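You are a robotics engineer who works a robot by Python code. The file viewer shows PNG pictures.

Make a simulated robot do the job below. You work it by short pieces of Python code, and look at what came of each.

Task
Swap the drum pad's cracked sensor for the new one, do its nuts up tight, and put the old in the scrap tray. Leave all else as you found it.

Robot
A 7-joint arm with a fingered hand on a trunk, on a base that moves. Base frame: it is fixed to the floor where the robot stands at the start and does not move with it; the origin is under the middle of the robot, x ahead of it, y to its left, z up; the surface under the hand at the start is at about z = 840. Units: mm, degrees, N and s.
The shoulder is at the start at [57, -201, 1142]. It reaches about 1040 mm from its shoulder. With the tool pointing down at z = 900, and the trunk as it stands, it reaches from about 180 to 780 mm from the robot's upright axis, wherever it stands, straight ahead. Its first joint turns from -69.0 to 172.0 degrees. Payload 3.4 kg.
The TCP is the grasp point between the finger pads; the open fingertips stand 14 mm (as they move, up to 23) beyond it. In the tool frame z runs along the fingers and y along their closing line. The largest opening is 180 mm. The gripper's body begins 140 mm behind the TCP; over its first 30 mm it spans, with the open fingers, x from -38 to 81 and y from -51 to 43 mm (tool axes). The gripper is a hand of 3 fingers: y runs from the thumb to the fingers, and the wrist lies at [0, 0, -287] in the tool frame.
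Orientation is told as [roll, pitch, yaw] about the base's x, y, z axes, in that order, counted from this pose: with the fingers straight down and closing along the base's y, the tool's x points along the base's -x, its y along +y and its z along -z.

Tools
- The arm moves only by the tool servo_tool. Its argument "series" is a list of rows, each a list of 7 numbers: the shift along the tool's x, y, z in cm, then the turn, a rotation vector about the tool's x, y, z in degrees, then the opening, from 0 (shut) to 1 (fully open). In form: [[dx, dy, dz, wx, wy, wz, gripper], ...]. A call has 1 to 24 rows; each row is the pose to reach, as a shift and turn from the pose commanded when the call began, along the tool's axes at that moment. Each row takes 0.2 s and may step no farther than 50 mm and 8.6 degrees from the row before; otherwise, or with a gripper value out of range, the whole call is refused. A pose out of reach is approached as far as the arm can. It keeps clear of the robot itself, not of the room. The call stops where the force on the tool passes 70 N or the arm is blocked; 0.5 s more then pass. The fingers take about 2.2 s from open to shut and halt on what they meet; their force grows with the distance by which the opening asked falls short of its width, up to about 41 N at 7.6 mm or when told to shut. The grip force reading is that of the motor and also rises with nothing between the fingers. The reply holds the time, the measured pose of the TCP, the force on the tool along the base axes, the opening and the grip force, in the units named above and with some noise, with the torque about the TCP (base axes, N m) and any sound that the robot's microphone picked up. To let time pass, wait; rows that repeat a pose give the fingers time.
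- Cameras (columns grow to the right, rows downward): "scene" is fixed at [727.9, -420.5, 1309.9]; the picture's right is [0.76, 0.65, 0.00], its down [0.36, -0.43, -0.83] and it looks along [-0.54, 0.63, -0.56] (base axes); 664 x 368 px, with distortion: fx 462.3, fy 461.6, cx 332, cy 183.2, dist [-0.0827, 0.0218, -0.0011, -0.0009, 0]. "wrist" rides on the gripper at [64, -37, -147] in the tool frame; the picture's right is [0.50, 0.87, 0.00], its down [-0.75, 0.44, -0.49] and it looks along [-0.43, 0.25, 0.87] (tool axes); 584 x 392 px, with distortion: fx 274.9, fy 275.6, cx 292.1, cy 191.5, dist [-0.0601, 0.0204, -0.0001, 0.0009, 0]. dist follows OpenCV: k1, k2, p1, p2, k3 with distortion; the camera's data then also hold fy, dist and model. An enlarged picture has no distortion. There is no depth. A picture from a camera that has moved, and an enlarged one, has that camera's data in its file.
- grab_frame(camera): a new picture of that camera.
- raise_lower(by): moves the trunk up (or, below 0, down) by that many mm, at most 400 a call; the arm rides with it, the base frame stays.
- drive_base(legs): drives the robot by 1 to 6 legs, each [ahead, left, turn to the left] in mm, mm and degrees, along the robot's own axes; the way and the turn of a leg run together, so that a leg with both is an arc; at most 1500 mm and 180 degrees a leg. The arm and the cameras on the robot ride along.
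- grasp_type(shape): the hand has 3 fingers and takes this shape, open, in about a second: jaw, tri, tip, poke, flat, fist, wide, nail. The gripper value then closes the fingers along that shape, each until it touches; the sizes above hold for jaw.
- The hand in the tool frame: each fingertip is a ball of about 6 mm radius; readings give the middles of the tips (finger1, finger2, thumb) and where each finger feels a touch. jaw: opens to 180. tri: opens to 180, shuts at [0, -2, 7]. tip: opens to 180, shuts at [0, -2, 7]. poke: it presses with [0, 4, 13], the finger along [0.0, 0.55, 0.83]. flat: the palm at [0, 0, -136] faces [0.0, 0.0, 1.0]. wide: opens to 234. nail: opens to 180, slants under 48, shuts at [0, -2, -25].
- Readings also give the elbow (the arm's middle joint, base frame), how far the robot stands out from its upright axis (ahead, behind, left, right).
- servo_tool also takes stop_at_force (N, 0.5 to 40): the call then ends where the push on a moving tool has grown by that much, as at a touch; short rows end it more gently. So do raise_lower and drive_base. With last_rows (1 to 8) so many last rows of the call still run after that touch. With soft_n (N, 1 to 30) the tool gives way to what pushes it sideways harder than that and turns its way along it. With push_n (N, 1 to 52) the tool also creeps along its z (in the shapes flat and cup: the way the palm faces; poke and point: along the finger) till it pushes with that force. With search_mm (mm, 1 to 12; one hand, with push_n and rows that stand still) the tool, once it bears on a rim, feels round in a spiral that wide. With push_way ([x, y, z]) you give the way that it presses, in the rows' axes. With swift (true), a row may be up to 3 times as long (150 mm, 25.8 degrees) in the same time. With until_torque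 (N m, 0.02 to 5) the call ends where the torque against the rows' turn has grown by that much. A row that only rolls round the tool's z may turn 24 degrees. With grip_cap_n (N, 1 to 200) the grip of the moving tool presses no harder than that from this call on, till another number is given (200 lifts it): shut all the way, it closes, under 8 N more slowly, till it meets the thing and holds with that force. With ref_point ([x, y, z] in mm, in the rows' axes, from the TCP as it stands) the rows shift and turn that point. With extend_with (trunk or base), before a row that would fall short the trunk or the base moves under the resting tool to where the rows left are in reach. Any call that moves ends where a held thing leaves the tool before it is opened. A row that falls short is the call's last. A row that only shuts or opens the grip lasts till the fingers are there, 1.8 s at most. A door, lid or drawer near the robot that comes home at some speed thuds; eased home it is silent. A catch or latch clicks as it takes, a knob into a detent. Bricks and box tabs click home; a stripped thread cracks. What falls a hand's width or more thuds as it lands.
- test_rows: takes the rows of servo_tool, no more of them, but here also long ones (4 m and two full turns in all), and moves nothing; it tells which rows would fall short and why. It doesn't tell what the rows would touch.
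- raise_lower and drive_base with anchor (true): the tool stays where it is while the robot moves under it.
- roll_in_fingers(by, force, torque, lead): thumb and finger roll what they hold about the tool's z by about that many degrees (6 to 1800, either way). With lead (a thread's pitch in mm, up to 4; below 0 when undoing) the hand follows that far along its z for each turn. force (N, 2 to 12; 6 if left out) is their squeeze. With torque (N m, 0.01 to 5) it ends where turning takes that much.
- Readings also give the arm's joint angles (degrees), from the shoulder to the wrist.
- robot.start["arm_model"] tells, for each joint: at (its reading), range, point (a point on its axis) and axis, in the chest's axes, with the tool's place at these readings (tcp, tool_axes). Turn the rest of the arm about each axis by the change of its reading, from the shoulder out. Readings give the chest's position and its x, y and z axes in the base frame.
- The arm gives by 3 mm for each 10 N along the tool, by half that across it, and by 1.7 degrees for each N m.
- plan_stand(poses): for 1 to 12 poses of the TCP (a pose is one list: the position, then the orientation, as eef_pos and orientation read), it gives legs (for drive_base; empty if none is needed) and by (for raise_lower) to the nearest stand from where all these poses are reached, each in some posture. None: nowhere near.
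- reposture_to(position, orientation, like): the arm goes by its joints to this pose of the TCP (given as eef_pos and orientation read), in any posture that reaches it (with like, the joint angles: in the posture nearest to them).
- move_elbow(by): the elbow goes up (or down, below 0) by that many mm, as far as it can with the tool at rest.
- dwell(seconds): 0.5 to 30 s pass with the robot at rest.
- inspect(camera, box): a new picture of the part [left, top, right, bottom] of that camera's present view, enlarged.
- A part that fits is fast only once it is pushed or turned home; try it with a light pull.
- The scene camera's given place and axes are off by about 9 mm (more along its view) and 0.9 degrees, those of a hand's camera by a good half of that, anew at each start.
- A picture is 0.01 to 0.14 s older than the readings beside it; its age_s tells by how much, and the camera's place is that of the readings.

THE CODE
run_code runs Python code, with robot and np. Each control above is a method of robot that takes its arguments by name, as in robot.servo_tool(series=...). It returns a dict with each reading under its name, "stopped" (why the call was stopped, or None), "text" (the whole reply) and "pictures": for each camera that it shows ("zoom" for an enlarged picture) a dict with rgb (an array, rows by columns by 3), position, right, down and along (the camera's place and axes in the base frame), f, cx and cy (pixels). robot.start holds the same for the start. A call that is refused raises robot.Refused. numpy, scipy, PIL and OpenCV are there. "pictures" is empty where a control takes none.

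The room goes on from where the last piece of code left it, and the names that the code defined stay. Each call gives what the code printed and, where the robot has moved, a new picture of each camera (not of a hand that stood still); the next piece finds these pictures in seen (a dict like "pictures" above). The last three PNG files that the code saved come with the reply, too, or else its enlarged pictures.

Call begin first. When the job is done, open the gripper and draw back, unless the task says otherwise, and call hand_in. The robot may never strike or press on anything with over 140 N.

Request:
begin()

```text
The code runs in /workdir/runs/start0.
time: 0.0
eef_pos: [441.1, 43.4, 1072.4]
orientation: [0.1, 0.1, 0.0]
ft_force: [0.1, -0.1, -0.2]
ft_torque: [-0.02, 0.0, 0.02]
gripper_width: 179.7
finger_force: 0.1
shape: jaw
fingertips: [[82.5, 48.0, 7.3], [-83.5, 48.7, 7.6], [-0.4, -96.4, 7.2]]
joint angles: [110.6, 17.7, -73.6, 94.5, -75.0, 109.0, 171.1]
elbow: [419.7, -290.2, 1236.0]
trunk travel left (down, up): [-250.0, 292.0]
robot x, y, heading: [-0.6, 1.6, 0.1]
stands out: [552.0, 256.0, 239.0, 365.0]
chest position: [42.0, -4.3, 1143.4]
chest axes: [[0.9918, 0.0003, -0.1274], [0.0, 1.0, 0.0024], [0.1274, -0.0024, 0.9918]]
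at 0 s; pictures: scene, wrist
```

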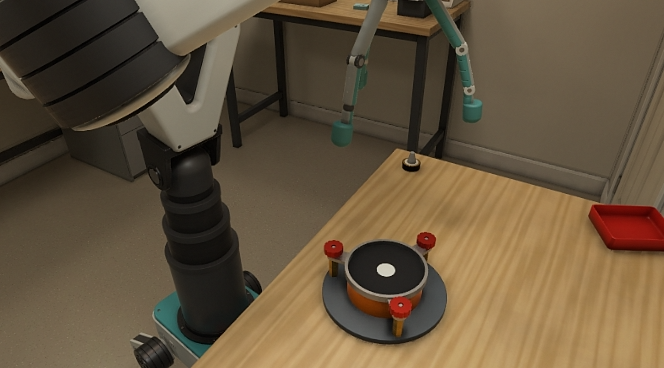

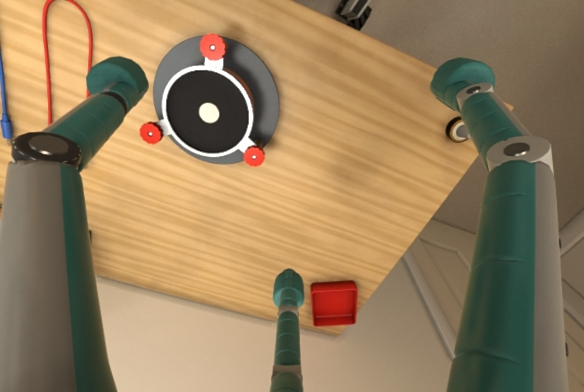

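```python
import numpy as np
print(robot.start.keys())
print(robot.start['arm_model'])
for k,v in robot.start['pictures'].items():
    print(k,{a:b for a,b in v.items() if a!='rgb'})
r=robot.inspect(camera='scene',box=[300,210,470,360])
r2=robot.inspect(camera='scene',box=[380,135,445,185])
r3=robot.inspect(camera='wrist',box=[120,20,300,180])
print(r['text'])
```

```text
dict_keys(['stopped', 'text', 'time', 'eef_pos', 'orientation', 'ft_force', 'ft_torque', 'gripper_width', 'finger_force', 'shape', 'fingertips', 'joint angles', 'elbow', 'trunk travel left (down, up)', 'robot x, y, heading', 'stands out', 'chest position', 'chest axes', 'pictures', 'arm_model'])
{'at': [110.59, 17.72, -73.63, 94.48, -74.96, 108.96, 171.11], 'range': [[-66.0, 170.0], [-23.0, 147.0], [-147.0, 147.0], [2.0, 144.0], [-164.0, 164.0], [-115.0, 115.0], [-172.0, 172.0]], 'point': [[15.5, -123.3, 0.5], [15.4, -198.2, 0.7], [118.2, -233.3, 39.8], [363.6, -285.7, 142.9], [404.2, -186.8, 193.1], [364.1, 49.4, 266.0], [371.3, 49.2, 211.5]], 'axis': [[-0.0003, -1.0, 0.0024], [0.3554, -0.0024, -0.9347], [0.8903, -0.3038, 0.3392], [-0.4212, -0.2663, 0.867], [0.1031, 0.9357, 0.3375], [-0.9795, 0.1545, -0.1292], [0.1302, -0.0039, -0.9915]], 'slides': [False, False, False, False, False, False, False], 'tcp': [401.5, 48.3, -18.8], 'tool_axes': [[-0.9915, -0.0001, -0.1302], [0.0005, 1.0, -0.0039], [0.1302, -0.0039, -0.9915]]}
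scene {'position': array([ 727.9, -420.5, 1309.9]), 'right': array([0.7621, 0.6475, 0.    ]), 'down': array([ 0.3614, -0.4253, -0.8297]), 'along': array([-0.5373,  0.6323, -0.5581]), 'f': 462.3, 'cx': 332.0, 'cy': 183.2, 'fy': 461.6, 'dist': array([-0.0827,  0.0218, -0.0011, -0.0009,  0.    ]), 'model': 'radial', 'age_s': 0.042}
wrist {'position': array([ 378. ,    5.8, 1218.3]), 'right': array([-0.5007,  0.8656,  0.0018]), 'down': array([0.7539, 0.4351, 0.4923]), 'along': array([ 0.4253,  0.2478, -0.8704]), 'f': 274.9, 'cx': 292.1, 'cy': 191.5, 'fy': 275.6, 'dist': array([-0.0601,  0.0204, -0.0001,  0.0009,  0.    ]), 'model': 'radial', 'age_s': 0.035}
2.40 times; it has an f, cx and cy of its own
at 0 s; pictures: 002_zoom.png, 003_zoom.png, 004_zoom.png
```

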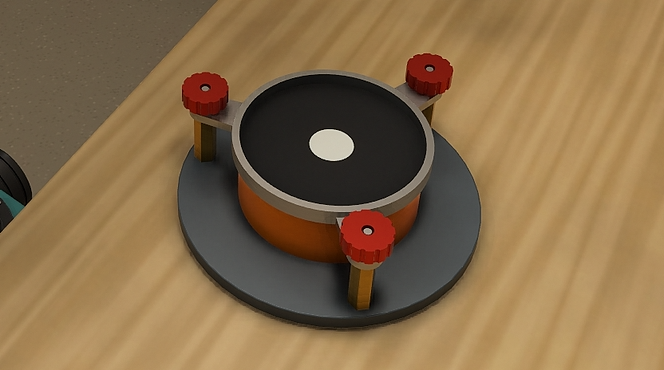

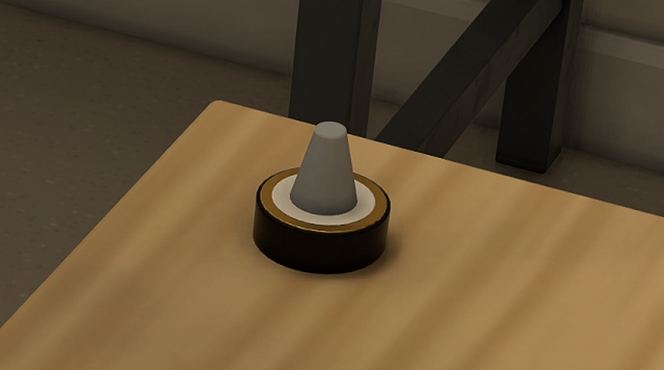

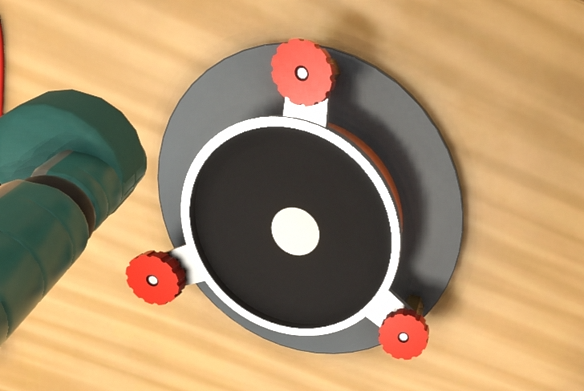

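```python
import numpy as np, cv2
from scipy.spatial.transform import Rotation as Rot
from PIL import Image
R0=np.diag([-1.,1.,-1.])
def ori2R(o):
    return Rot.from_euler('xyz',o,degrees=True).as_matrix()@R0
def R2ori(R):
    return Rot.from_matrix(R@R0.T).as_euler('xyz',degrees=True)
def ray(p,u,v):
    f=p['f']; fy=p.get('fy',f)
    K=np.array([[f,0,p['cx']],[0,fy,p['cy']],[0,0,1.]])
    d=p.get('dist',None)
    if d is None: d=np.zeros(5)
    xy=cv2.undistortPoints(np.array([[[u,v]]],float),K,np.array(d,float))[0,0]
    r=np.array(p['right'])*xy[0]+np.array(p['down'])*xy[1]+np.array(p['along'])
    return np.array(p['position'],float),r/np.linalg.norm(r)
def onz(p,u,v,z):
    o,d=ray(p,u,v); return o+d*(z-o[2])/d[2]
def proj(p,X):
    X=np.atleast_2d(X)-np.array(p['position'])
    c=np.stack([X@np.array(p['right']),X@np.array(p['down']),X@np.array(p['along'])],1)
    f=p['f']; fy=p.get('fy',f)
    K=np.array([[f,0,p['cx']],[0,fy,p['cy']],[0,0,1.]])
    d=p.get('dist',None)
    if d is None: d=np.zeros(5)
    return cv2.projectPoints(c,np.zeros(3),np.zeros(3),K,np.array(d,float))[0][:,0]
def tri(rays):
    A=np.zeros((3,3));b=np.zeros(3)
    for o,d in rays:
        M=np.eye(3)-np.outer(d,d);A+=M;b+=M@o
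    X=np.linalg.solve(A,b)
    return X,[np.linalg.norm((np.eye(3)-np.outer(d,d))@(X-o)) for o,d in rays]
zs=r['pictures']['zoom']; zn=r2['pictures']['zoom']; zw=r3['pictures']['zoom']
print({a:b for a,b in zs.items() if a!='rgb'})
for n,a,b in [('A',(205,88),(301,73)),('B',(430,69),(403,337)),('C',(368,231),(152,280)),('ctr',(331,145),(295,231))]:
    print(n,tri([ray(zs,*a),ray(zw,*b)]))
S=robot.start['pictures']
print(onz(zn,321,235,840),onz(S['wrist'],460,130,850))
print(onz(S['wrist'],334,303,850),onz(S['scene'],635,228,850))
for uv in [(515,107),(340,336),(92,275),(300,15)]: print(onz(S['wrist'],*uv,840))
for uv in [(397,149),(195,367),(600,203)]: print(onz(S['scene'],*uv,840))
```

```text
{'position': array([ 727.9, -420.5, 1309.9]), 'right': array([0.7621, 0.6475, 0.    ]), 'down': array([ 0.3614, -0.4253, -0.8297]), 'along': array([-0.5373,  0.6323, -0.5581]), 'f': 1111.6, 'cx': 201.3, 'cy': -64.7, 'age_s': 0.042}
A (array([427.25086626, -63.39250428, 893.30425455]), [np.float64(0.07405203791011855), np.float64(0.0740520379100395)])
B (array([515.9651438 ,  30.36271902, 895.41734194]), [np.float64(0.7923364056963991), np.float64(0.7923364056964661)])
C (array([553.35009178, -93.26075922, 895.4299362 ]), [np.float64(0.9058824295064338), np.float64(0.9058824295062893)])
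ctr (array([498.67486001, -42.09218251, 879.04324328]), [np.float64(0.007975529829222524), np.float64(0.007975529829200141)])
[354.97492584 254.17650437 840.        ] [355.91466806 264.1438318  850.        ]
[739.52885981 313.56877503 850.        ] [740.48965466 317.02486123 850.        ]
[291.82008091 314.10620568 840.        ]
[837.9837787  399.92053773 840.        ]
[ 925.41302478 -135.28323256  840.        ]
[351.7410357    2.00401276 840.        ]
[295.66217788 294.14032562 840.        ]
[ 402.22759151 -282.14045407  840.        ]
[675.4387336  368.97980588 840.        ]
at 0 s; pictures: none, as the robot has not moved
```

```python
state={'r':robot.start}
def keep(r):
    state['r']=r; return r
def cur():
    r=state['r']; return np.array(r['eef_pos'],float), ori2R(r['orientation'])
cmd={'p':cur()[0],'R':cur()[1],'g':1.0}
def sync():
    cmd['p'],cmd['R']=cur()
def show(r,full=False):
    if full: print(r['text']); return
    print('t',r['time'],'pos',r['eef_pos'],'ori',r['orientation'],'F',r['ft_force'],'T',r['ft_torque'],'w',r['gripper_width'],'ff',r['finger_force'],'stop',r['stopped'])
def rows_to(p,R,g,step=30,astep=6,hold=0,p0=None,Rs=None,g0=None):
    p0=cmd['p'] if p0 is None else p0; Rs=cmd['R'] if Rs is None else Rs
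    d=Rs.T@(np.array(p,float)-p0); w=Rot.from_matrix(Rs.T@R).as_rotvec(degrees=True)
    n=int(max(1,np.ceil(np.linalg.norm(d)/step),np.ceil(np.linalg.norm(w)/astep)))
    rows=[list(d*(i+1)/n/10)+list(w*(i+1)/n)+[g] for i in range(n)]
    rows+= [rows[-1]]*hold
    return [[float(x) for x in r] for r in rows]
def move(p=None,R=None,g=None,step=30,astep=6,hold=0,quiet=False,**kw):
    p=cmd['p'].copy() if p is None else np.array(p,float)
    R=cmd['R'] if R is None else (ori2R(R) if np.ndim(R)==1 else R)
    g=cmd['g'] if g is None else g
    while True:
        rows=rows_to(p,R,g,step,astep,hold)
        last=len(rows)<=24
        rows=rows[:24]
        r=keep(robot.servo_tool(series=rows,**kw))
        cmd['g']=g
        if r['stopped']:
            sync(); print('STOPPED:',r['stopped']); break
        e=rows[-1]
        cmd['p']=cmd['p']+cmd['R']@np.array(e[:3])*10
        cmd['R']=cmd['R']@Rot.from_rotvec(e[3:6],degrees=True).as_matrix()
        if last: break
    if not quiet: show(r)
    return r
r=move([470,-200,1130],[0,0,0])
print(r['text'])
```

```text
t 3.1 pos [470.9, -199.4, 1128.9] ori [0.1, 0.1, 0.0] F [0.6, 0.5, -0.1] T [0.01, -0.02, 0.02] w 179.7 ff 0.0 stop None
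time: 3.1
eef_pos: [470.9, -199.4, 1128.9]
orientation: [0.1, 0.1, 0.0]
ft_force: [0.6, 0.5, -0.1]
ft_torque: [0.01, -0.02, 0.02]
gripper_width: 179.7
finger_force: 0.0
shape: jaw
fingertips: [[82.5, 48.0, 7.3], [-83.5, 48.7, 7.6], [-0.4, -96.4, 7.2]]
joint angles: [135.2, 49.5, -99.2, 97.1, -63.0, 106.6, 139.5]
elbow: [277.6, -473.7, 1303.1]
joints allow a turn about the tool's z of: [40.0, -310.0]
trunk travel left (down, up): [-250.0, 292.0]
robot x, y, heading: [-0.6, 1.6, 0.1]
stands out: [575.0, 256.0, 239.0, 556.0]
chest position: [40.7, -7.3, 1143.3]
chest axes: [[0.9918, 0.0005, -0.1281], [0.0, 1.0, 0.0045], [0.1281, -0.0044, 0.9917]]
at 3 s; pictures: scene, wrist
```

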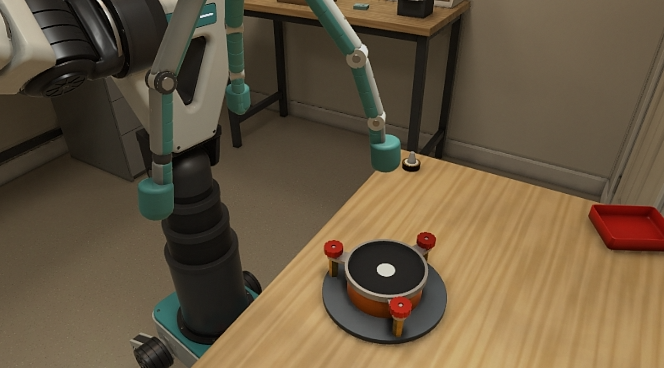

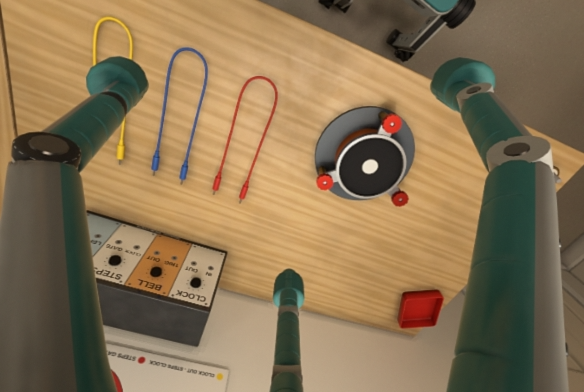

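```python
a=robot.inspect(camera='wrist',box=[300,95,430,215])
b=robot.inspect(camera='wrist',box=[380,275,460,340])
c=robot.inspect(camera='wrist',box=[60,200,260,392])
zw2=a['pictures']['zoom']
```

```text
at 3 s; pictures: 007_zoom.png, 008_zoom.png, 009_zoom.png
```

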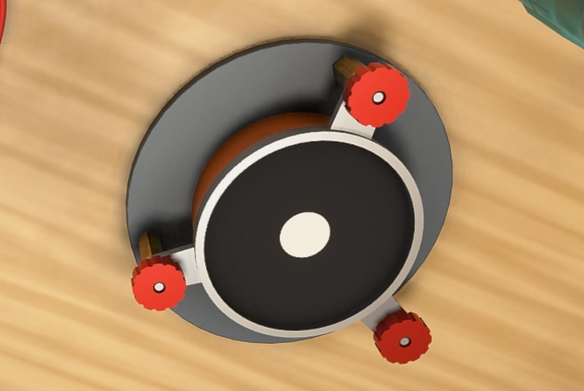

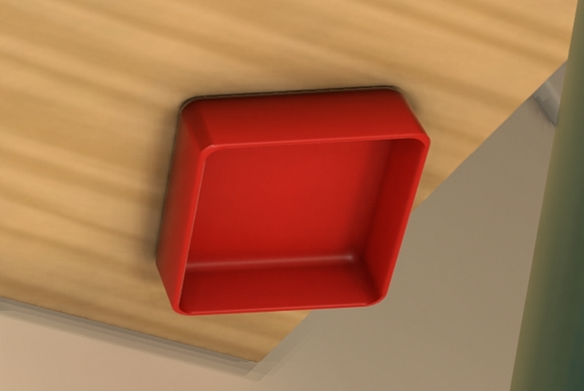

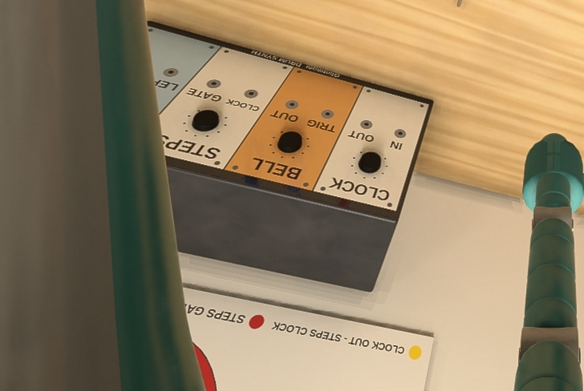

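```python
move([499,-42,1000],[0,0,30])
r=keep(robot.grasp_type(shape='tip')); print(r['text'])
r=robot.grab_frame(camera='wrist'); print(r['text'])
print({a:b for a,b in r['pictures']['wrist'].items() if a!='rgb'})
```

```text
t 5.1 pos [496.7, -41.4, 1001.1] ori [-0.2, 0.0, 30.1] F [-0.8, 0.4, 0.3] T [-0.02, 0.01, 0.04] w 179.7 ff 0.1 stop None
time: 6.0
eef_pos: [497.1, -41.7, 1001.1]
orientation: [-0.1, -0.1, 30.1]
ft_force: [-0.4, -0.3, 0.6]
ft_torque: [0.0, 0.01, -0.03]
gripper_width: 179.7
finger_force: 0.1
shape: tip
fingertips: [[82.5, 48.0, 7.3], [-83.5, 48.7, 7.6], [-0.4, -96.4, 7.2]]
joint angles: [120.9, 31.4, -99.3, 98.0, -70.0, 90.7, 125.1]
elbow: [376.3, -374.6, 1274.6]
trunk travel left (down, up): [-250.0, 292.0]
robot x, y, heading: [-0.6, 1.6, 0.1]
stands out: [604.0, 256.0, 239.0, 452.0]
chest position: [41.3, -4.0, 1143.0]
chest axes: [[0.9918, 0.0004, -0.1279], [0.0, 1.0, 0.0033], [0.1279, -0.0033, 0.9918]]
taken
{'position': array([ 460.6, -106.2, 1146.3]), 'right': array([-0.866 ,  0.5001, -0.0013]), 'down': array([0.4349, 0.7545, 0.4917]), 'along': array([ 0.2469,  0.4252, -0.8708]), 'f': 274.9, 'cx': 292.1, 'cy': 191.5, 'fy': 275.6, 'dist': array([-0.0601,  0.0204, -0.0001,  0.0009,  0.    ]), 'model': 'radial', 'age_s': 0.037}
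at 6 s; pictures: scene, wrist
```

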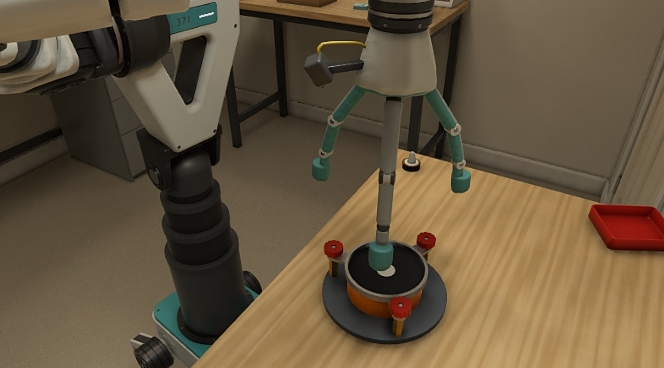

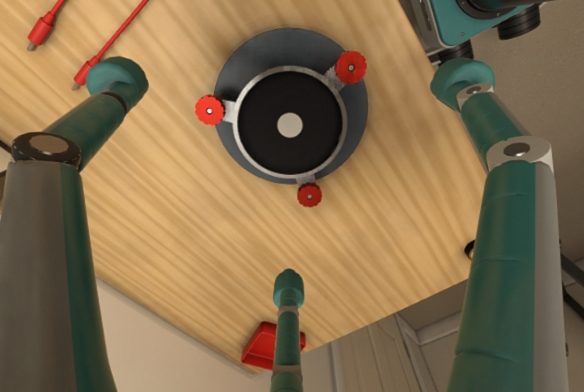

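```python
studs={'A':np.array([427.3,-63.4,894.]),'B':np.array([516,30.4,895.]),'C':np.array([553.4,-93.3,895.]),'O':np.array([498.7,-42.1,879.])}
def zoom_at(X,cam='wrist',half=25,pic=None):
    pic=pic or robot.grab_frame(camera=cam)['pictures'][cam]
    u,v=proj(pic,X)[0]
    H,W=pic['rgb'].shape[:2]
    hx=half*W/H
    box=[int(round(u-hx)),int(round(v-half)),int(round(u+hx)),int(round(v+half))]
    if box[0]<0: box[2]-=box[0]; box[0]=0
    if box[1]<0: box[3]-=box[1]; box[1]=0
    if box[2]>W: box[0]-=box[2]-W; box[2]=W
    if box[3]>H: box[1]-=box[3]-H; box[3]=H
    return robot.inspect(camera=cam,box=box)['pictures']['zoom']
views=[]
def collect():
    r=keep(robot.dwell(seconds=0.5))
    pic=robot.grab_frame(camera='wrist')['pictures']['wrist']
    d={'pos':np.array(r['eef_pos']),'ori':r['orientation'],'pic':pic,'z':{}}
    for k,X in studs.items():
        u,v=proj(pic,X)[0]
        if 10<u<574 and 10<v<382: d['z'][k]=zoom_at(X,pic=pic,half=33)
    views.append(d)
collect()
for p,y in [([510,-30,960],30),([499,-42,960],90),([499,-42,960],150),([499,-42,960],210),([499,-42,960],270)]:
    move(p,[0,0,y]); collect()
def sheet(ims,name,cols=4,sz=(292,196)):
    ims=[cv2.resize(i,sz,interpolation=cv2.INTER_AREA) for i in ims]
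    while len(ims)%cols: ims.append(np.zeros_like(ims[0]))
    Image.fromarray(np.vstack([np.hstack(ims[i:i+cols]) for i in range(0,len(ims),cols)])).save(name)
sheet([v['z'][k]['rgb'] if k in v['z'] else np.zeros((392,584,3),np.uint8) for v in views for k in 'ABCO'],'s.png')
```

```text
t 7.5 pos [506.9, -29.0, 961.5] ori [-0.1, 0.0, 30.1] F [0.2, -0.2, 0.1] T [-0.02, -0.01, 0.01] w 179.7 ff 0.0 stop None
t 10.7 pos [499.4, -40.8, 961.2] ori [-0.2, -0.2, 89.9] F [0.0, -0.9, -0.4] T [0.0, -0.02, 0.04] w 179.7 ff 0.0 stop None
t 14.0 pos [499.8, -41.0, 961.0] ori [-0.2, -0.1, 149.9] F [-0.1, -0.3, -0.4] T [-0.02, -0.02, -0.02] w 179.7 ff 0.0 stop None
t 17.2 pos [499.2, -41.0, 960.9] ori [-0.2, 0.0, -150.0] F [0.1, 0.1, -0.1] T [0.03, -0.03, 0.02] w 179.7 ff 0.1 stop None
t 20.1 pos [499.5, -40.6, 961.4] ori [0.3, 0.2, -90.0] F [0.2, 0.1, 0.6] T [0.01, -0.04, 0.01] w 179.7 ff 0.0 stop None
at 21 s; pictures: scene, wrist, s.png
```

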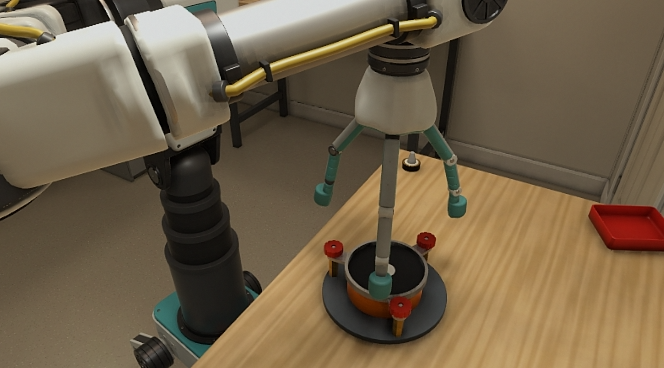

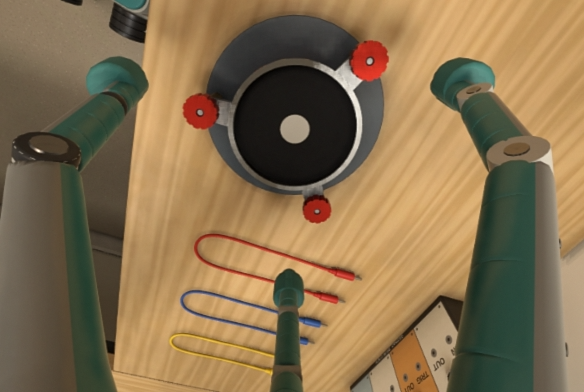

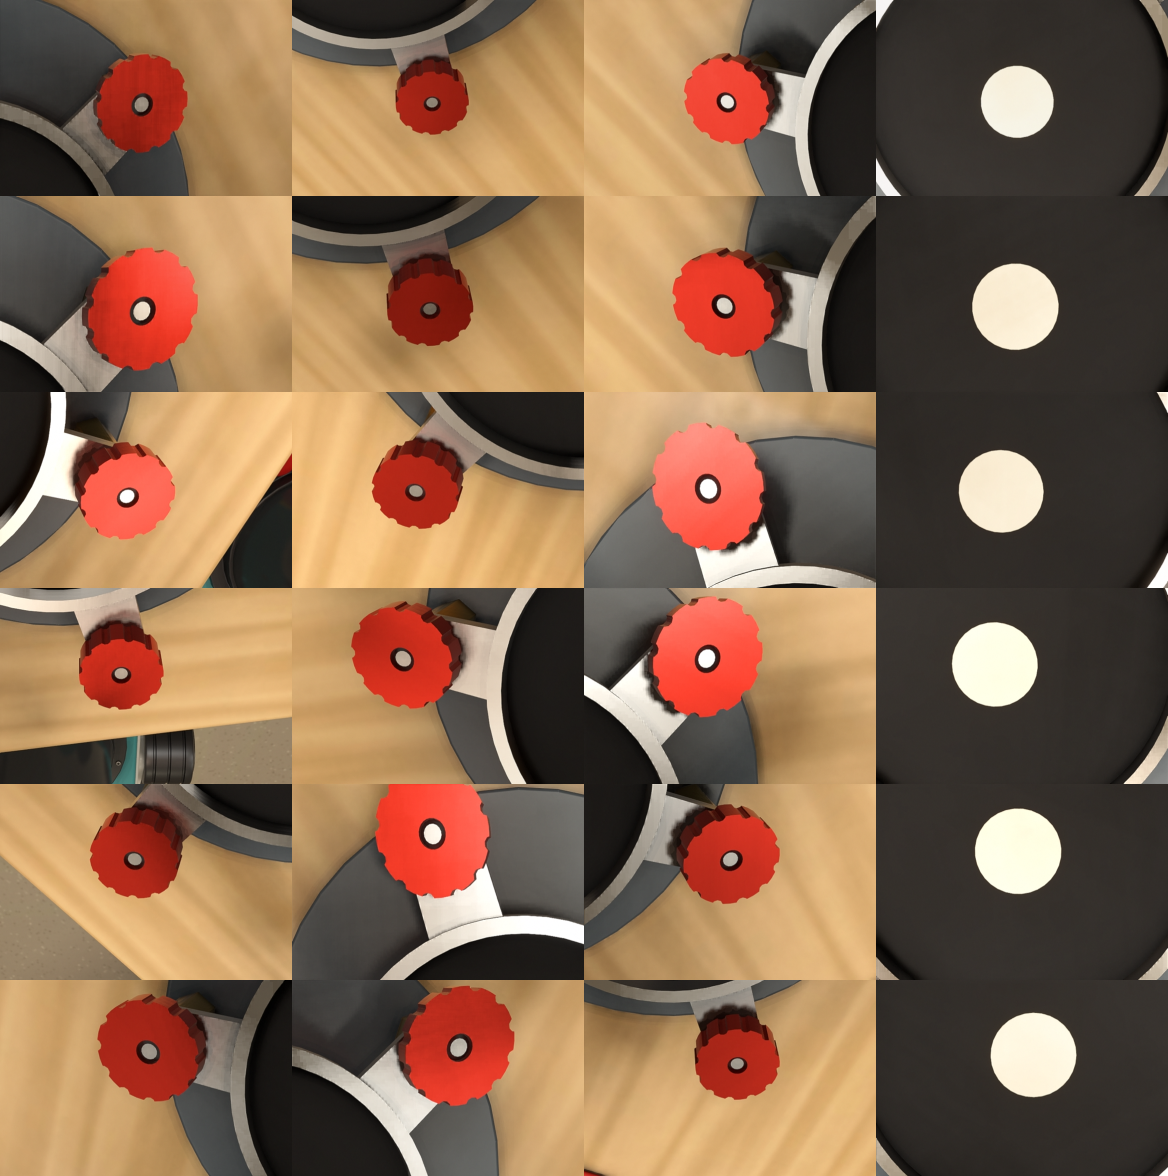

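```python
from scipy.optimize import least_squares
from scipy import ndimage as ndi
guess={0:[(141,104),(432,102),(727,101),(1017,101)],1:[(141,311),(430,309),(724,305),(1015,306)],2:[(127,496),(415,491),(708,488),(1001,491)],
3:[(121,674),(403,658),(707,658),(994,664)],4:[(134,859),(432,833),(730,859),(1018,851)],5:[(149,1051),(458,1047),(737,1063),(1033,1054)]}
def blob(img,u,v,ch=1):
    g=img[:,:,ch].astype(float); val=np.median(g[int(v)-2:int(v)+3,int(u)-2:int(u)+3])
    lab,n=ndi.label(g>val*0.65); m=lab==lab[int(v),int(u)]
    yy,xx=np.nonzero(m); return xx.mean(),yy.mean(),m.sum()
obs=[]
for i,v in enumerate(views):
    for j,k in enumerate('ABCO'):
        u,w=guess[i][j]; u=(u-292*j)*2; w=(w-196*i)*2
        x,y,n=blob(v['z'][k]['rgb'],u,w)
        obs.append((v['z'][k],k,x,y)); print(i,k,round(x-u,1),round(y-w,1),n,end=' | ')
    print()
def fixcam(p,c):
    # c: offset in camera axes (3), rotvec in camera axes (3, deg)
    M=np.stack([p['right'],p['down'],p['along']],1)
    U,_,Vt=np.linalg.svd(M); M=U@Vt
    q=dict(p); q['position']=np.array(p['position'])+M@c[:3]
    M2=M@Rot.from_rotvec(c[3:6],degrees=True).as_matrix()
    q['right'],q['down'],q['along']=M2.T
    return q
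def res(x,obs):
    c=x[:6]; P=dict(zip('ABCO',x[6:].reshape(4,3))); out=[]
    for p,k,u,v in obs:
        q=fixcam(p,c); dist=np.linalg.norm(P[k]-q['position'])
        out+=list((proj(q,P[k])[0]-[u,v])/p['f']*dist/0.3)
    return np.r_[out,c[:3]/4,c[3:]/0.5]
x0=np.r_[np.zeros(6),np.concatenate([studs[k] for k in 'ABCO'])]
s=least_squares(res,x0,args=(obs,))
print(s.x[:6].round(2)); print(s.x[6:].reshape(4,3).round(2)); print((s.fun[:-6]*0.3).reshape(-1,8).round(2))
cov=np.linalg.inv(s.jac.T@s.jac); print(np.sqrt(np.diag(cov)).round(2))
CW=s.x[:6]
```

```text
0 A 0.6 0.0 644 | 0 B -0.4 0.2 340 | 0 C 0.2 0.5 527 | 0 O 0.1 0.6 16369 | 
1 A 1.2 -1.0 967 | 1 B -0.6 -1.2 461 | 1 C 0.9 0.4 761 | 1 O 0.4 0.4 23260 | 
2 A -0.3 -0.4 593 | 2 B 1.4 -0.9 473 | 2 C 0.6 0.6 1041 | 2 O -0.2 -0.4 21790 | 
3 A -0.2 -1.9 436 | 3 B 0.1 0.6 728 | 3 C -0.9 0.4 950 | 3 O 1.2 0.0 22510 | 
4 A 1.0 -0.5 503 | 4 B 1.0 1.2 1103 | 4 C 0.4 -0.2 620 | 4 O -0.2 -0.3 23008 | 
5 A -0.0 0.0 741 | 5 B 0.9 0.1 941 | 5 C 0.0 0.7 431 | 5 O 0.5 1.0 22541 | 
[ 1.41 -2.34 -0.43 -0.94  0.12 -0.09]
[[426.96 -58.52 889.65]
 [520.12  38.86 889.45]
 [557.68 -90.51 889.57]
 [501.56 -36.74 873.03]]
[[ 0.9   0.48  0.24  0.99 -0.66  0.94  0.11  0.74]
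 [ 0.37 -0.63  0.03 -1.24  0.31 -0.75  0.2  -0.84]
 [-0.65 -0.24 -0.64 -0.39 -0.85 -0.26 -0.65 -0.28]
 [ 0.69  0.09  0.6   0.65  0.98  0.81  0.75  0.48]
 [-0.56 -0.72 -0.75 -0.71 -0.89 -0.49 -0.68 -0.57]
 [ 0.43  0.99  0.24  0.71  0.21 -0.25  0.24  0.41]]
[0.78 2.1  3.5  0.15 0.22 0.36 0.67 0.55 4.32 0.56 0.72 4.35 0.61 0.6
 4.34 0.12 0.12 4.4 ]
at 21 s; pictures: none, as the robot has not moved
```

```python
for k,X in zip('ABCO',s.x[6:].reshape(4,3)): studs[k]=X.copy()
move([499,-42,960],[0,0,150])
for g in [0.5,0.25,0.15]:
    r=move(g=g,hold=1,quiet=True); print(g,r['gripper_width'],r['fingertips'])
r=move(g=0.22,hold=1,quiet=True); print(r['text'])
z=robot.inspect(camera='scene',box=[280,130,490,350])
```

```text
t 25.3 pos [499.4, -40.4, 961.7] ori [0.0, 0.0, 149.8] F [1.3, 0.4, 0.3] T [-0.02, 0.03, 0.01] w 179.7 ff 0.0 stop None
0.5 89.8 [[45.2, 25.8, 7.9], [-44.5, 25.8, 7.0], [-0.5, -50.5, 7.1]]
0.25 45.9 [[24.7, 14.9, 7.0], [-25.1, 15.1, 7.5], [0.2, -29.1, 6.8]]
0.15 25.7 [[17.0, 10.0, 8.2], [-17.2, 8.1, 8.7], [-0.7, -19.4, 7.1]]
time: 31.8
eef_pos: [499.7, -40.7, 961.6]
orientation: [0.0, 0.0, 149.9]
ft_force: [0.3, -0.5, 0.4]
mean force: [-0.08, 0.08, -0.08]
ft_torque: [0.01, 0.0, -0.03]
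gripper_width: 38.7
finger_force: 0.0
shape: tip
fingertips: [[21.6, 12.6, 6.6], [-23.1, 13.2, 8.3], [0.2, -26.2, 6.7]]
joint angles: [111.7, 32.0, -92.1, 99.4, -77.3, 93.5, 7.5]
elbow: [393.4, -376.9, 1221.1]
joints allow a turn about the tool's z of: [170.0, -180.0]
trunk travel left (down, up): [-250.0, 293.0]
robot x, y, heading: [-0.6, 1.6, 0.1]
stands out: [607.0, 256.0, 239.0, 450.0]
chest position: [42.0, -4.0, 1140.9]
chest axes: [[0.9914, 0.0004, -0.131], [0.0, 1.0, 0.0033], [0.131, -0.0033, 0.9914]]
at 32 s; pictures: scene, wrist, 061_zoom.png
```

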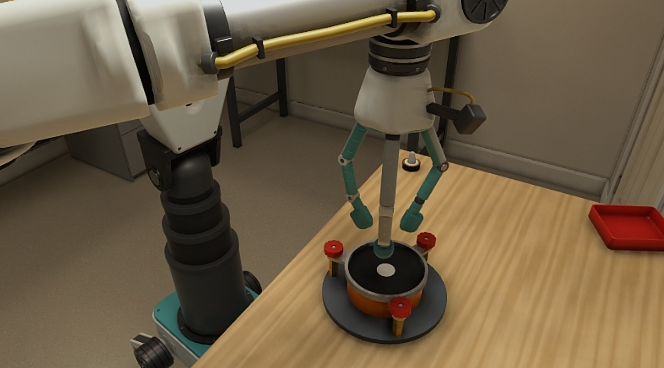

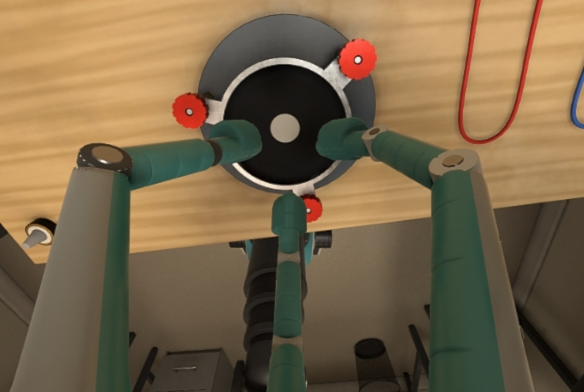

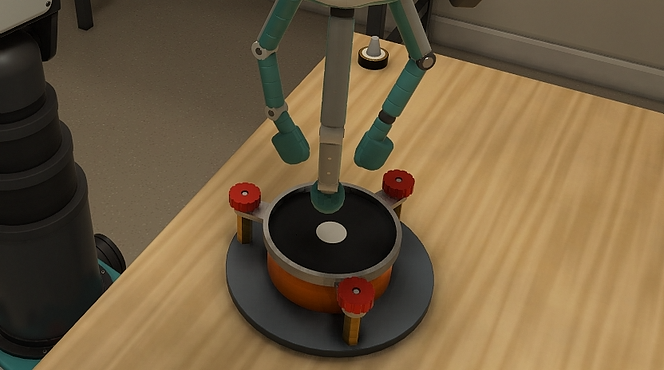

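```python
z1=robot.inspect(camera='scene',box=[370,288,430,345])['pictures']['zoom']
z2=robot.inspect(camera='scene',box=[312,232,372,288])['pictures']['zoom']
z3=robot.inspect(camera='wrist',box=[160,85,240,140])['pictures']['zoom']
for z in (z1,z2,z3): print(z['f'],z['cx'],z['cy'],z['rgb'].shape)
```

```text
2902.8 -100.7 -662.9 (370, 664, 3)
3024.6 266.1 -320.4 (370, 664, 3)
1888.9 935.9 745.8 (391, 584, 3)
at 32 s; pictures: 063_zoom.png, 064_zoom.png, 065_zoom.png
```

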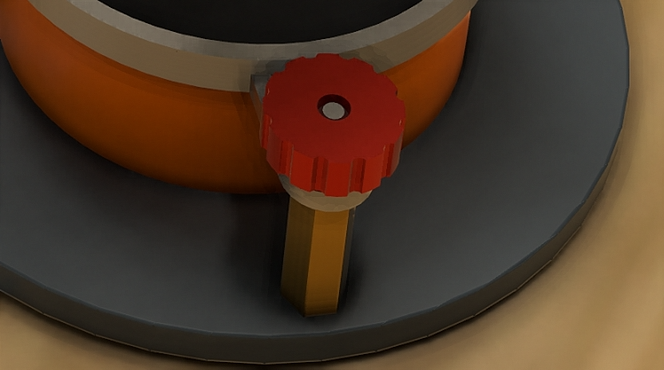

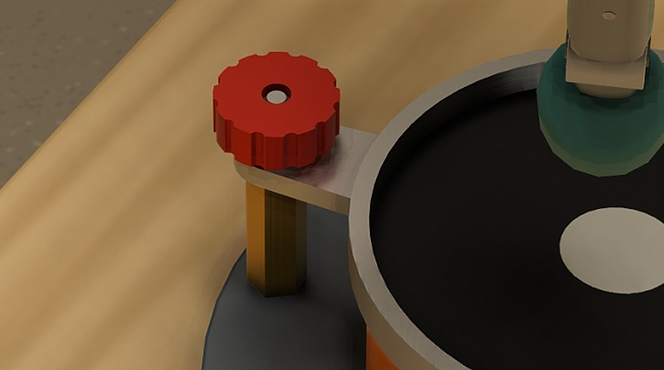

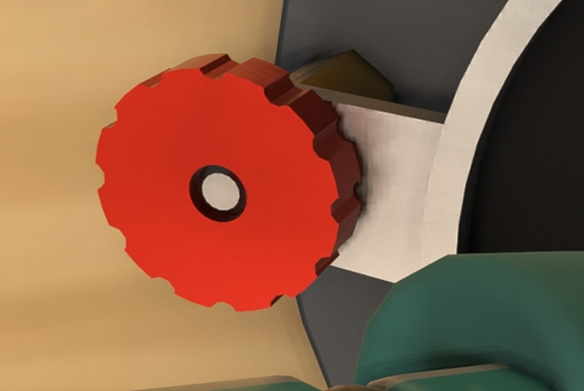

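```python
def goto(p,R=None,g=None,tol=0.4,n=3,**kw):
    # move, then correct with the measured pose
    p=np.array(p,float)
    r=move(p,R,g,quiet=True,**kw)
    for i in range(n):
        if r['stopped']: break
        e=p-np.array(r['eef_pos'])
        if np.linalg.norm(e)<tol: break
        cmd['p']=np.array(r['eef_pos'],float)
        r=move(p,quiet=True)
    cmd['p']=np.array(r['eef_pos'],float)
    show(r); return r
def down(dz,f=2.0,step=2.0,**kw):
    r=move(cmd['p']+[0,0,-dz],step=step,stop_at_force=f,**kw); return r
goto([600,90,950],g=0.0)
goto([600,90,872])
r=down(30,step=1.5); print(r['text'])
r=keep(robot.dwell(seconds=0.6)); print(r['text'])
```

```text
t 35.5 pos [601.7, 91.1, 949.2] ori [0.0, -0.1, 149.9] F [0.7, 0.0, 0.8] T [0.0, 0.03, -0.02] w 0.0 ff 41.1 stop None
t 38.3 pos [599.8, 90.6, 872.6] ori [0.0, 0.0, 149.9] F [-0.4, 0.1, 0.2] T [0.02, 0.01, 0.0] w 0.0 ff 40.2 stop None
STOPPED: stopped in row 14: the force on the tool changed by as much as was asked; the commanded pose now lies on the row's line, as far along as the tool got
t 41.6 pos [599.7, 90.3, 855.5] ori [0.0, -0.1, 149.9] F [-0.3, 1.4, 1.5] T [-0.02, 0.03, 0.04] w 0.0 ff 41.4 stop stopped in row 14: the force on the tool changed by as much as was asked; the commanded pose now lies on the row's line, as far along as the tool got
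time: 41.6
eef_pos: [599.7, 90.3, 855.5]
orientation: [0.0, -0.1, 149.9]
ft_force: [-0.3, 1.4, 1.5]
ft_torque: [-0.02, 0.03, 0.04]
gripper_width: 0.0
finger_force: 41.4
shape: tip
fingertips: [[3.4, 3.6, 7.2], [-3.2, 5.4, 7.6], [-0.5, 1.0, 3.5]]
joint angles: [101.7, 8.9, -96.3, 68.4, -84.1, 86.3, -0.9]
elbow: [440.4, -227.8, 1161.9]
joints allow a turn about the tool's z of: [170.0, -170.0]
trunk travel left (down, up): [-247.0, 295.0]
robot x, y, heading: [-0.7, 1.6, 0.1]
stands out: [706.0, 256.0, 239.0, 307.0]
chest position: [43.5, -1.8, 1140.3]
chest axes: [[0.9913, 0.0003, -0.1314], [0.0, 1.0, 0.0021], [0.1314, -0.002, 0.9913]]
stopped in row 14: the force on the tool changed by as much as was asked; the commanded pose now lies on the row's line, as far along as the tool got
time: 42.2
eef_pos: [599.9, 90.3, 855.5]
orientation: [0.0, 0.0, 149.9]
ft_force: [0.5, 0.0, 0.6]
mean force: [-0.2, -0.01, 0.64]
ft_torque: [-0.02, 0.02, -0.01]
gripper_width: 0.0
finger_force: 41.1
shape: tip
fingertips: [[3.4, 3.6, 7.2], [-3.2, 5.4, 7.6], [-0.5, 1.0, 3.5]]
joint angles: [101.7, 8.9, -96.3, 68.4, -84.1, 86.3, -0.9]
elbow: [440.9, -229.7, 1164.7]
trunk travel left (down, up): [-247.0, 295.0]
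robot x, y, heading: [-0.6, 1.6, 0.1]
stands out: [706.0, 256.0, 239.0, 307.0]
chest position: [43.6, -1.7, 1140.3]
chest axes: [[0.9913, 0.0003, -0.1314], [0.0, 1.0, 0.002], [0.1314, -0.002, 0.9913]]
at 42 s; pictures: scene, wrist
```

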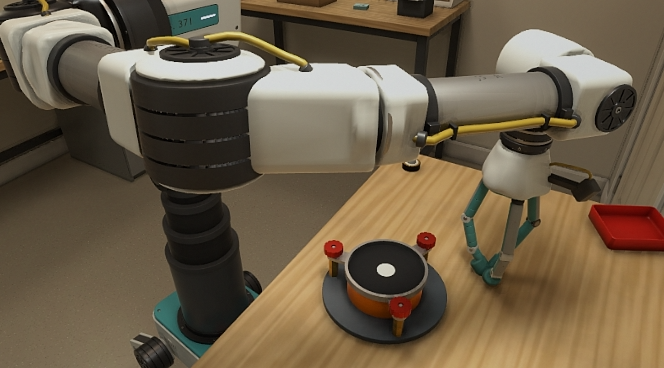

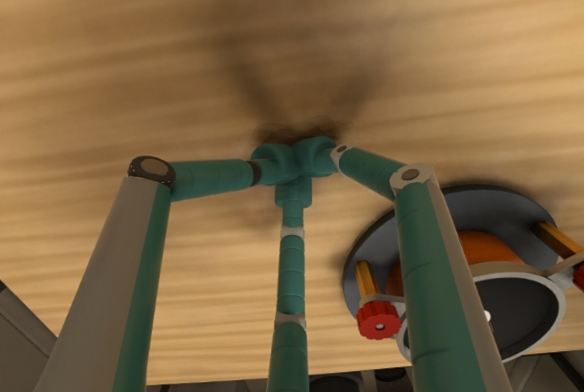

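```python
zB=robot.inspect(camera='wrist',box=[335,250,425,350])['pictures']['zoom']
goto([600,90,935])
goto([520.1,38.9,935])
goto([520.1,38.9,916])
r=down(25,step=1.2); 
r=keep(robot.dwell(seconds=0.6)); print(r['text'])
z=robot.inspect(camera='scene',box=[385,195,465,275])
```

```text
t 44.6 pos [600.3, 89.7, 935.4] ori [0.0, 0.0, 149.9] F [-0.3, 0.4, -0.5] T [0.01, -0.02, -0.01] w 0.0 ff 41.3 stop None
t 47.7 pos [518.3, 39.9, 933.5] ori [0.0, 0.0, 149.9] F [-0.8, 0.1, 0.3] T [-0.02, 0.01, -0.03] w 0.0 ff 41.1 stop None
t 50.2 pos [519.6, 39.0, 917.4] ori [-0.1, 0.0, 149.9] F [2.3, 1.1, 6.4] T [0.0, 0.01, -0.03] w 0.0 ff 41.1 stop None
STOPPED: stopped in row 3: the force on the tool changed by as much as was asked; the commanded pose now lies on the row's line, as far along as the tool got
t 51.4 pos [519.9, 38.8, 917.7] ori [0.0, 0.0, 149.9] F [0.2, -0.1, 0.9] T [-0.03, -0.02, 0.0] w 0.0 ff 41.2 stop stopped in row 3: the force on the tool changed by as much as was asked; the commanded pose now lies on the row's line, as far along as the tool got
time: 52.0
eef_pos: [519.9, 38.8, 917.7]
orientation: [0.0, 0.0, 149.9]
ft_force: [0.3, 0.0, 0.1]
mean force: [-0.03, 0.36, 0.83]
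ft_torque: [-0.01, -0.02, -0.02]
gripper_width: 0.0
finger_force: 40.6
shape: tip
fingertips: [[3.4, 3.6, 7.2], [-1.8, 5.3, 7.3], [-0.5, 1.0, 3.5]]
joint angles: [106.6, 20.1, -92.5, 90.3, -81.5, 90.7, 10.1]
elbow: [428.7, -302.2, 1197.8]
trunk travel left (down, up): [-247.0, 295.0]
robot x, y, heading: [-0.6, 1.6, 0.1]
stands out: [628.0, 256.0, 239.0, 374.0]
chest position: [43.0, -2.2, 1140.8]
chest axes: [[0.9914, 0.0003, -0.1311], [0.0, 1.0, 0.0025], [0.1311, -0.0024, 0.9914]]
at 52 s; pictures: scene, wrist, 077_zoom.png, 092_zoom.png
```

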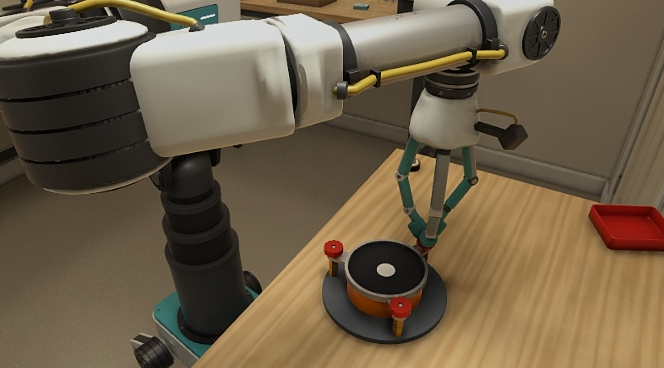

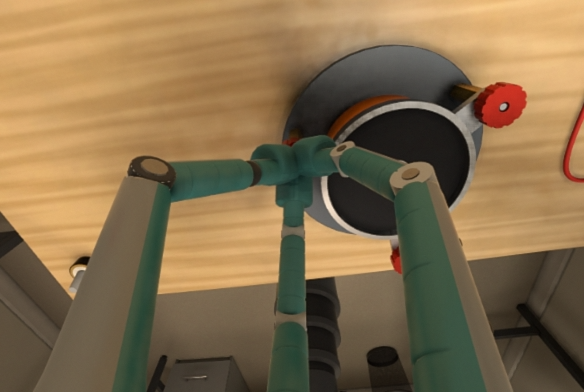

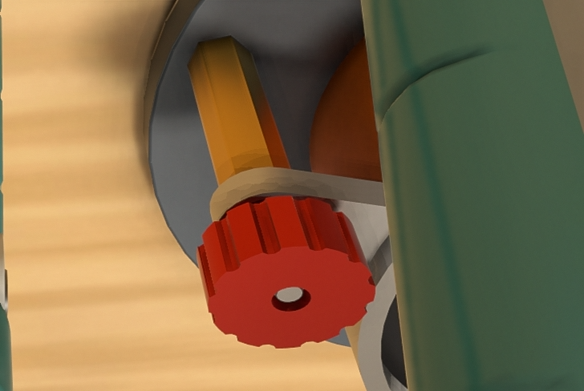

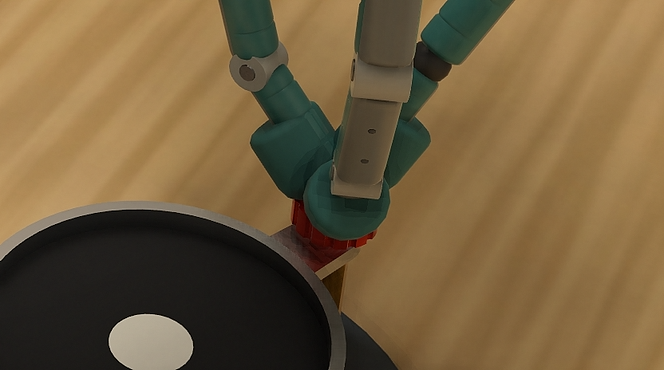

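```python
goto([520.1,38.9,945])
x,y,n=blob(zB['rgb'],290,294); print(x,y,n)
obs2=obs+[(zB,'B',x,y)]
s=least_squares(res,s.x,args=(obs2,))
print(s.x[:6].round(2)); print(s.x[6:].reshape(4,3).round(2)); print((s.fun[:-6]*0.3).round(1))
cov=np.linalg.inv(s.jac.T@s.jac); print(np.sqrt(np.diag(cov)).round(2))
q=fixcam(zB,s.x[:6]); B=s.x[9:12]
for z in [830,835,840,845,850,860,870,875,880,885,890,895,900]:
    print(z,proj(q,[B[0],B[1],z]).round(0))
```

```text
t 54.7 pos [520.2, 38.0, 944.4] ori [0.0, 0.0, 149.9] F [0.3, -0.7, -0.6] T [0.0, 0.0, 0.02] w 0.0 ff 40.2 stop None
289.1111111111111 293.8888888888889 297
[ 1.19  0.15  2.12 -0.91  0.22 -0.42]
[[430.37 -58.03 898.41]
 [518.78  35.32 898.91]
 [555.47 -87.87 898.53]
 [501.56 -36.82 882.72]]
[ 0.5  0.6  0.1  0.6 -0.2  0.8  0.1  0.6  0.7 -1.2  0.2 -1.3  0.3 -1.2
  0.4 -1.2 -0.8 -0.  -0.8  0.  -1.1 -0.1 -0.8 -0.1  0.5  0.2  0.4  0.9
  0.9  0.8  0.6  0.5 -0.6 -0.8 -0.7 -0.6 -0.7 -0.4 -0.6 -0.6  0.6  1.
  0.4  1.   0.4  0.   0.4  0.6 -0.1 -0.2]
[0.75 2.04 3.47 0.15 0.2  0.1  0.22 0.2  4.   0.23 0.13 3.97 0.19 0.23
 4.   0.12 0.12 4.01]
830 [[201.  -3.]]
835 [[206.  13.]]
840 [[211.  30.]]
845 [[216.  48.]]
850 [[221.  66.]]
860 [[233. 104.]]
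870 [[245. 146.]]
875 [[252. 169.]]
880 [[259. 193.]]
885 [[266. 217.]]
890 [[274. 243.]]
895 [[282. 270.]]
900 [[291. 299.]]
at 55 s; pictures: scene, wrist
```

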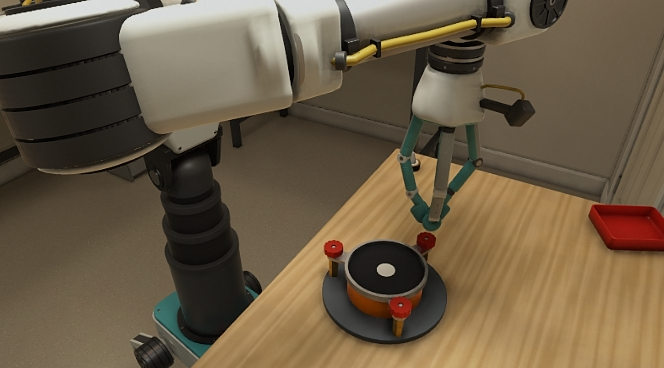

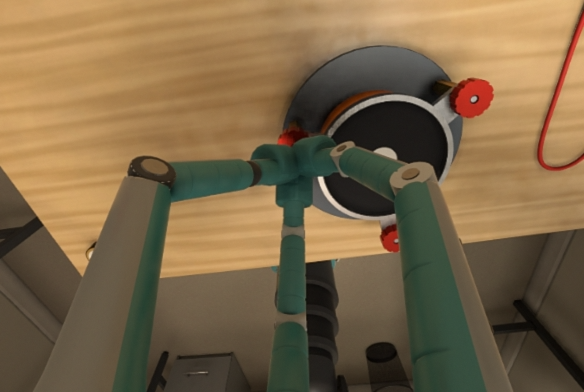

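```python
for k,X in zip('ABCO',s.x[6:].reshape(4,3)): studs[k]=X.copy()
CW=s.x[:6]
def collect():
    r=keep(robot.dwell(seconds=0.5))
    pic=robot.grab_frame(camera='wrist')['pictures']['wrist']
    d={'pos':np.array(r['eef_pos']),'ori':r['orientation'],'pic':pic,'z':{}}
    for k,X in studs.items():
        u,v=proj(fixcam(pic,CW),X)[0]
        if 10<u<574 and 10<v<382: d['z'][k]=zoom_at(X,pic=fixcam(pic,CW),half=33)
    views.append(d)
n0=len(views)
move([520,39,960],g=1.0)
for p,o in [([560,-40,950],[0,0,150]),([450,-30,950],[0,0,150]),([500,30,950],[0,0,120]),([500,-90,950],[0,0,200]),([500,-37,965],[15,0,150]),([500,-37,965],[-15,0,150]),([500,-37,965],[0,15,150]),([500,-37,965],[0,-15,150])]:
    move(p,o); collect()
move([500,-37,965],[0,0,150])
ims=[]
for v in views[n0:]:
    for k in 'ABCO':
        if k in v['z']:
            im=v['z'][k]['rgb'].copy(); u,w=proj(fixcam(v['z'][k],CW),studs[k])[0]
            cv2.circle(im,(int(u),int(w)),4,(0,255,0),-1); ims.append(im)
        else: ims.append(np.zeros((392,584,3),np.uint8))
sheet(ims,'s.png',sz=(219,147))
```

```text
t 55.4 pos [521.2, 39.5, 961.8] ori [0.0, -0.1, 149.9] F [-0.5, -0.7, -0.4] T [0.01, 0.02, -0.03] w 179.9 ff 0.1 stop None
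t 56.6 pos [561.6, -39.6, 949.9] ori [-0.1, -0.2, 150.1] F [-0.2, 0.3, -0.5] T [-0.02, 0.06, 0.02] w 180.0 ff 0.0 stop None
t 58.4 pos [449.1, -29.8, 950.2] ori [-0.1, 0.1, 150.0] F [0.2, 0.3, 0.7] T [-0.02, 0.0, 0.01] w 180.0 ff 0.1 stop None
t 60.5 pos [499.1, 30.9, 950.0] ori [0.2, 0.0, 120.5] F [-0.5, -0.6, 0.4] T [-0.05, 0.01, 0.01] w 180.0 ff 0.1 stop None
t 64.3 pos [500.4, -89.6, 950.7] ori [0.0, 0.0, -159.9] F [-0.1, 0.0, 0.0] T [-0.03, 0.0, -0.03] w 180.0 ff 0.0 stop None
t 67.4 pos [500.4, -36.6, 966.7] ori [15.1, 0.0, 149.8] F [-0.4, -0.4, -0.7] T [-0.01, 0.0, -0.04] w 180.0 ff 0.2 stop None
t 69.4 pos [500.8, -35.6, 966.0] ori [-15.0, -0.1, 150.0] F [-0.1, -1.0, -0.2] T [0.04, 0.03, 0.01] w 180.0 ff 0.1 stop None
t 71.3 pos [501.0, -36.0, 965.9] ori [-0.3, 15.1, 149.8] F [0.3, -0.7, 0.5] T [0.0, 0.03, -0.01] w 180.0 ff 0.1 stop None
t 73.4 pos [501.0, -35.2, 966.3] ori [-0.1, -14.9, 150.2] F [-0.1, -0.9, -0.3] T [-0.01, 0.01, 0.02] w 180.0 ff 0.1 stop None
t 75.0 pos [500.9, -35.6, 965.5] ori [-0.2, 0.0, 150.2] F [0.0, -0.6, 0.3] T [-0.03, -0.04, 0.01] w 180.0 ff 0.1 stop None
at 75 s; pictures: scene, wrist, s.png
```

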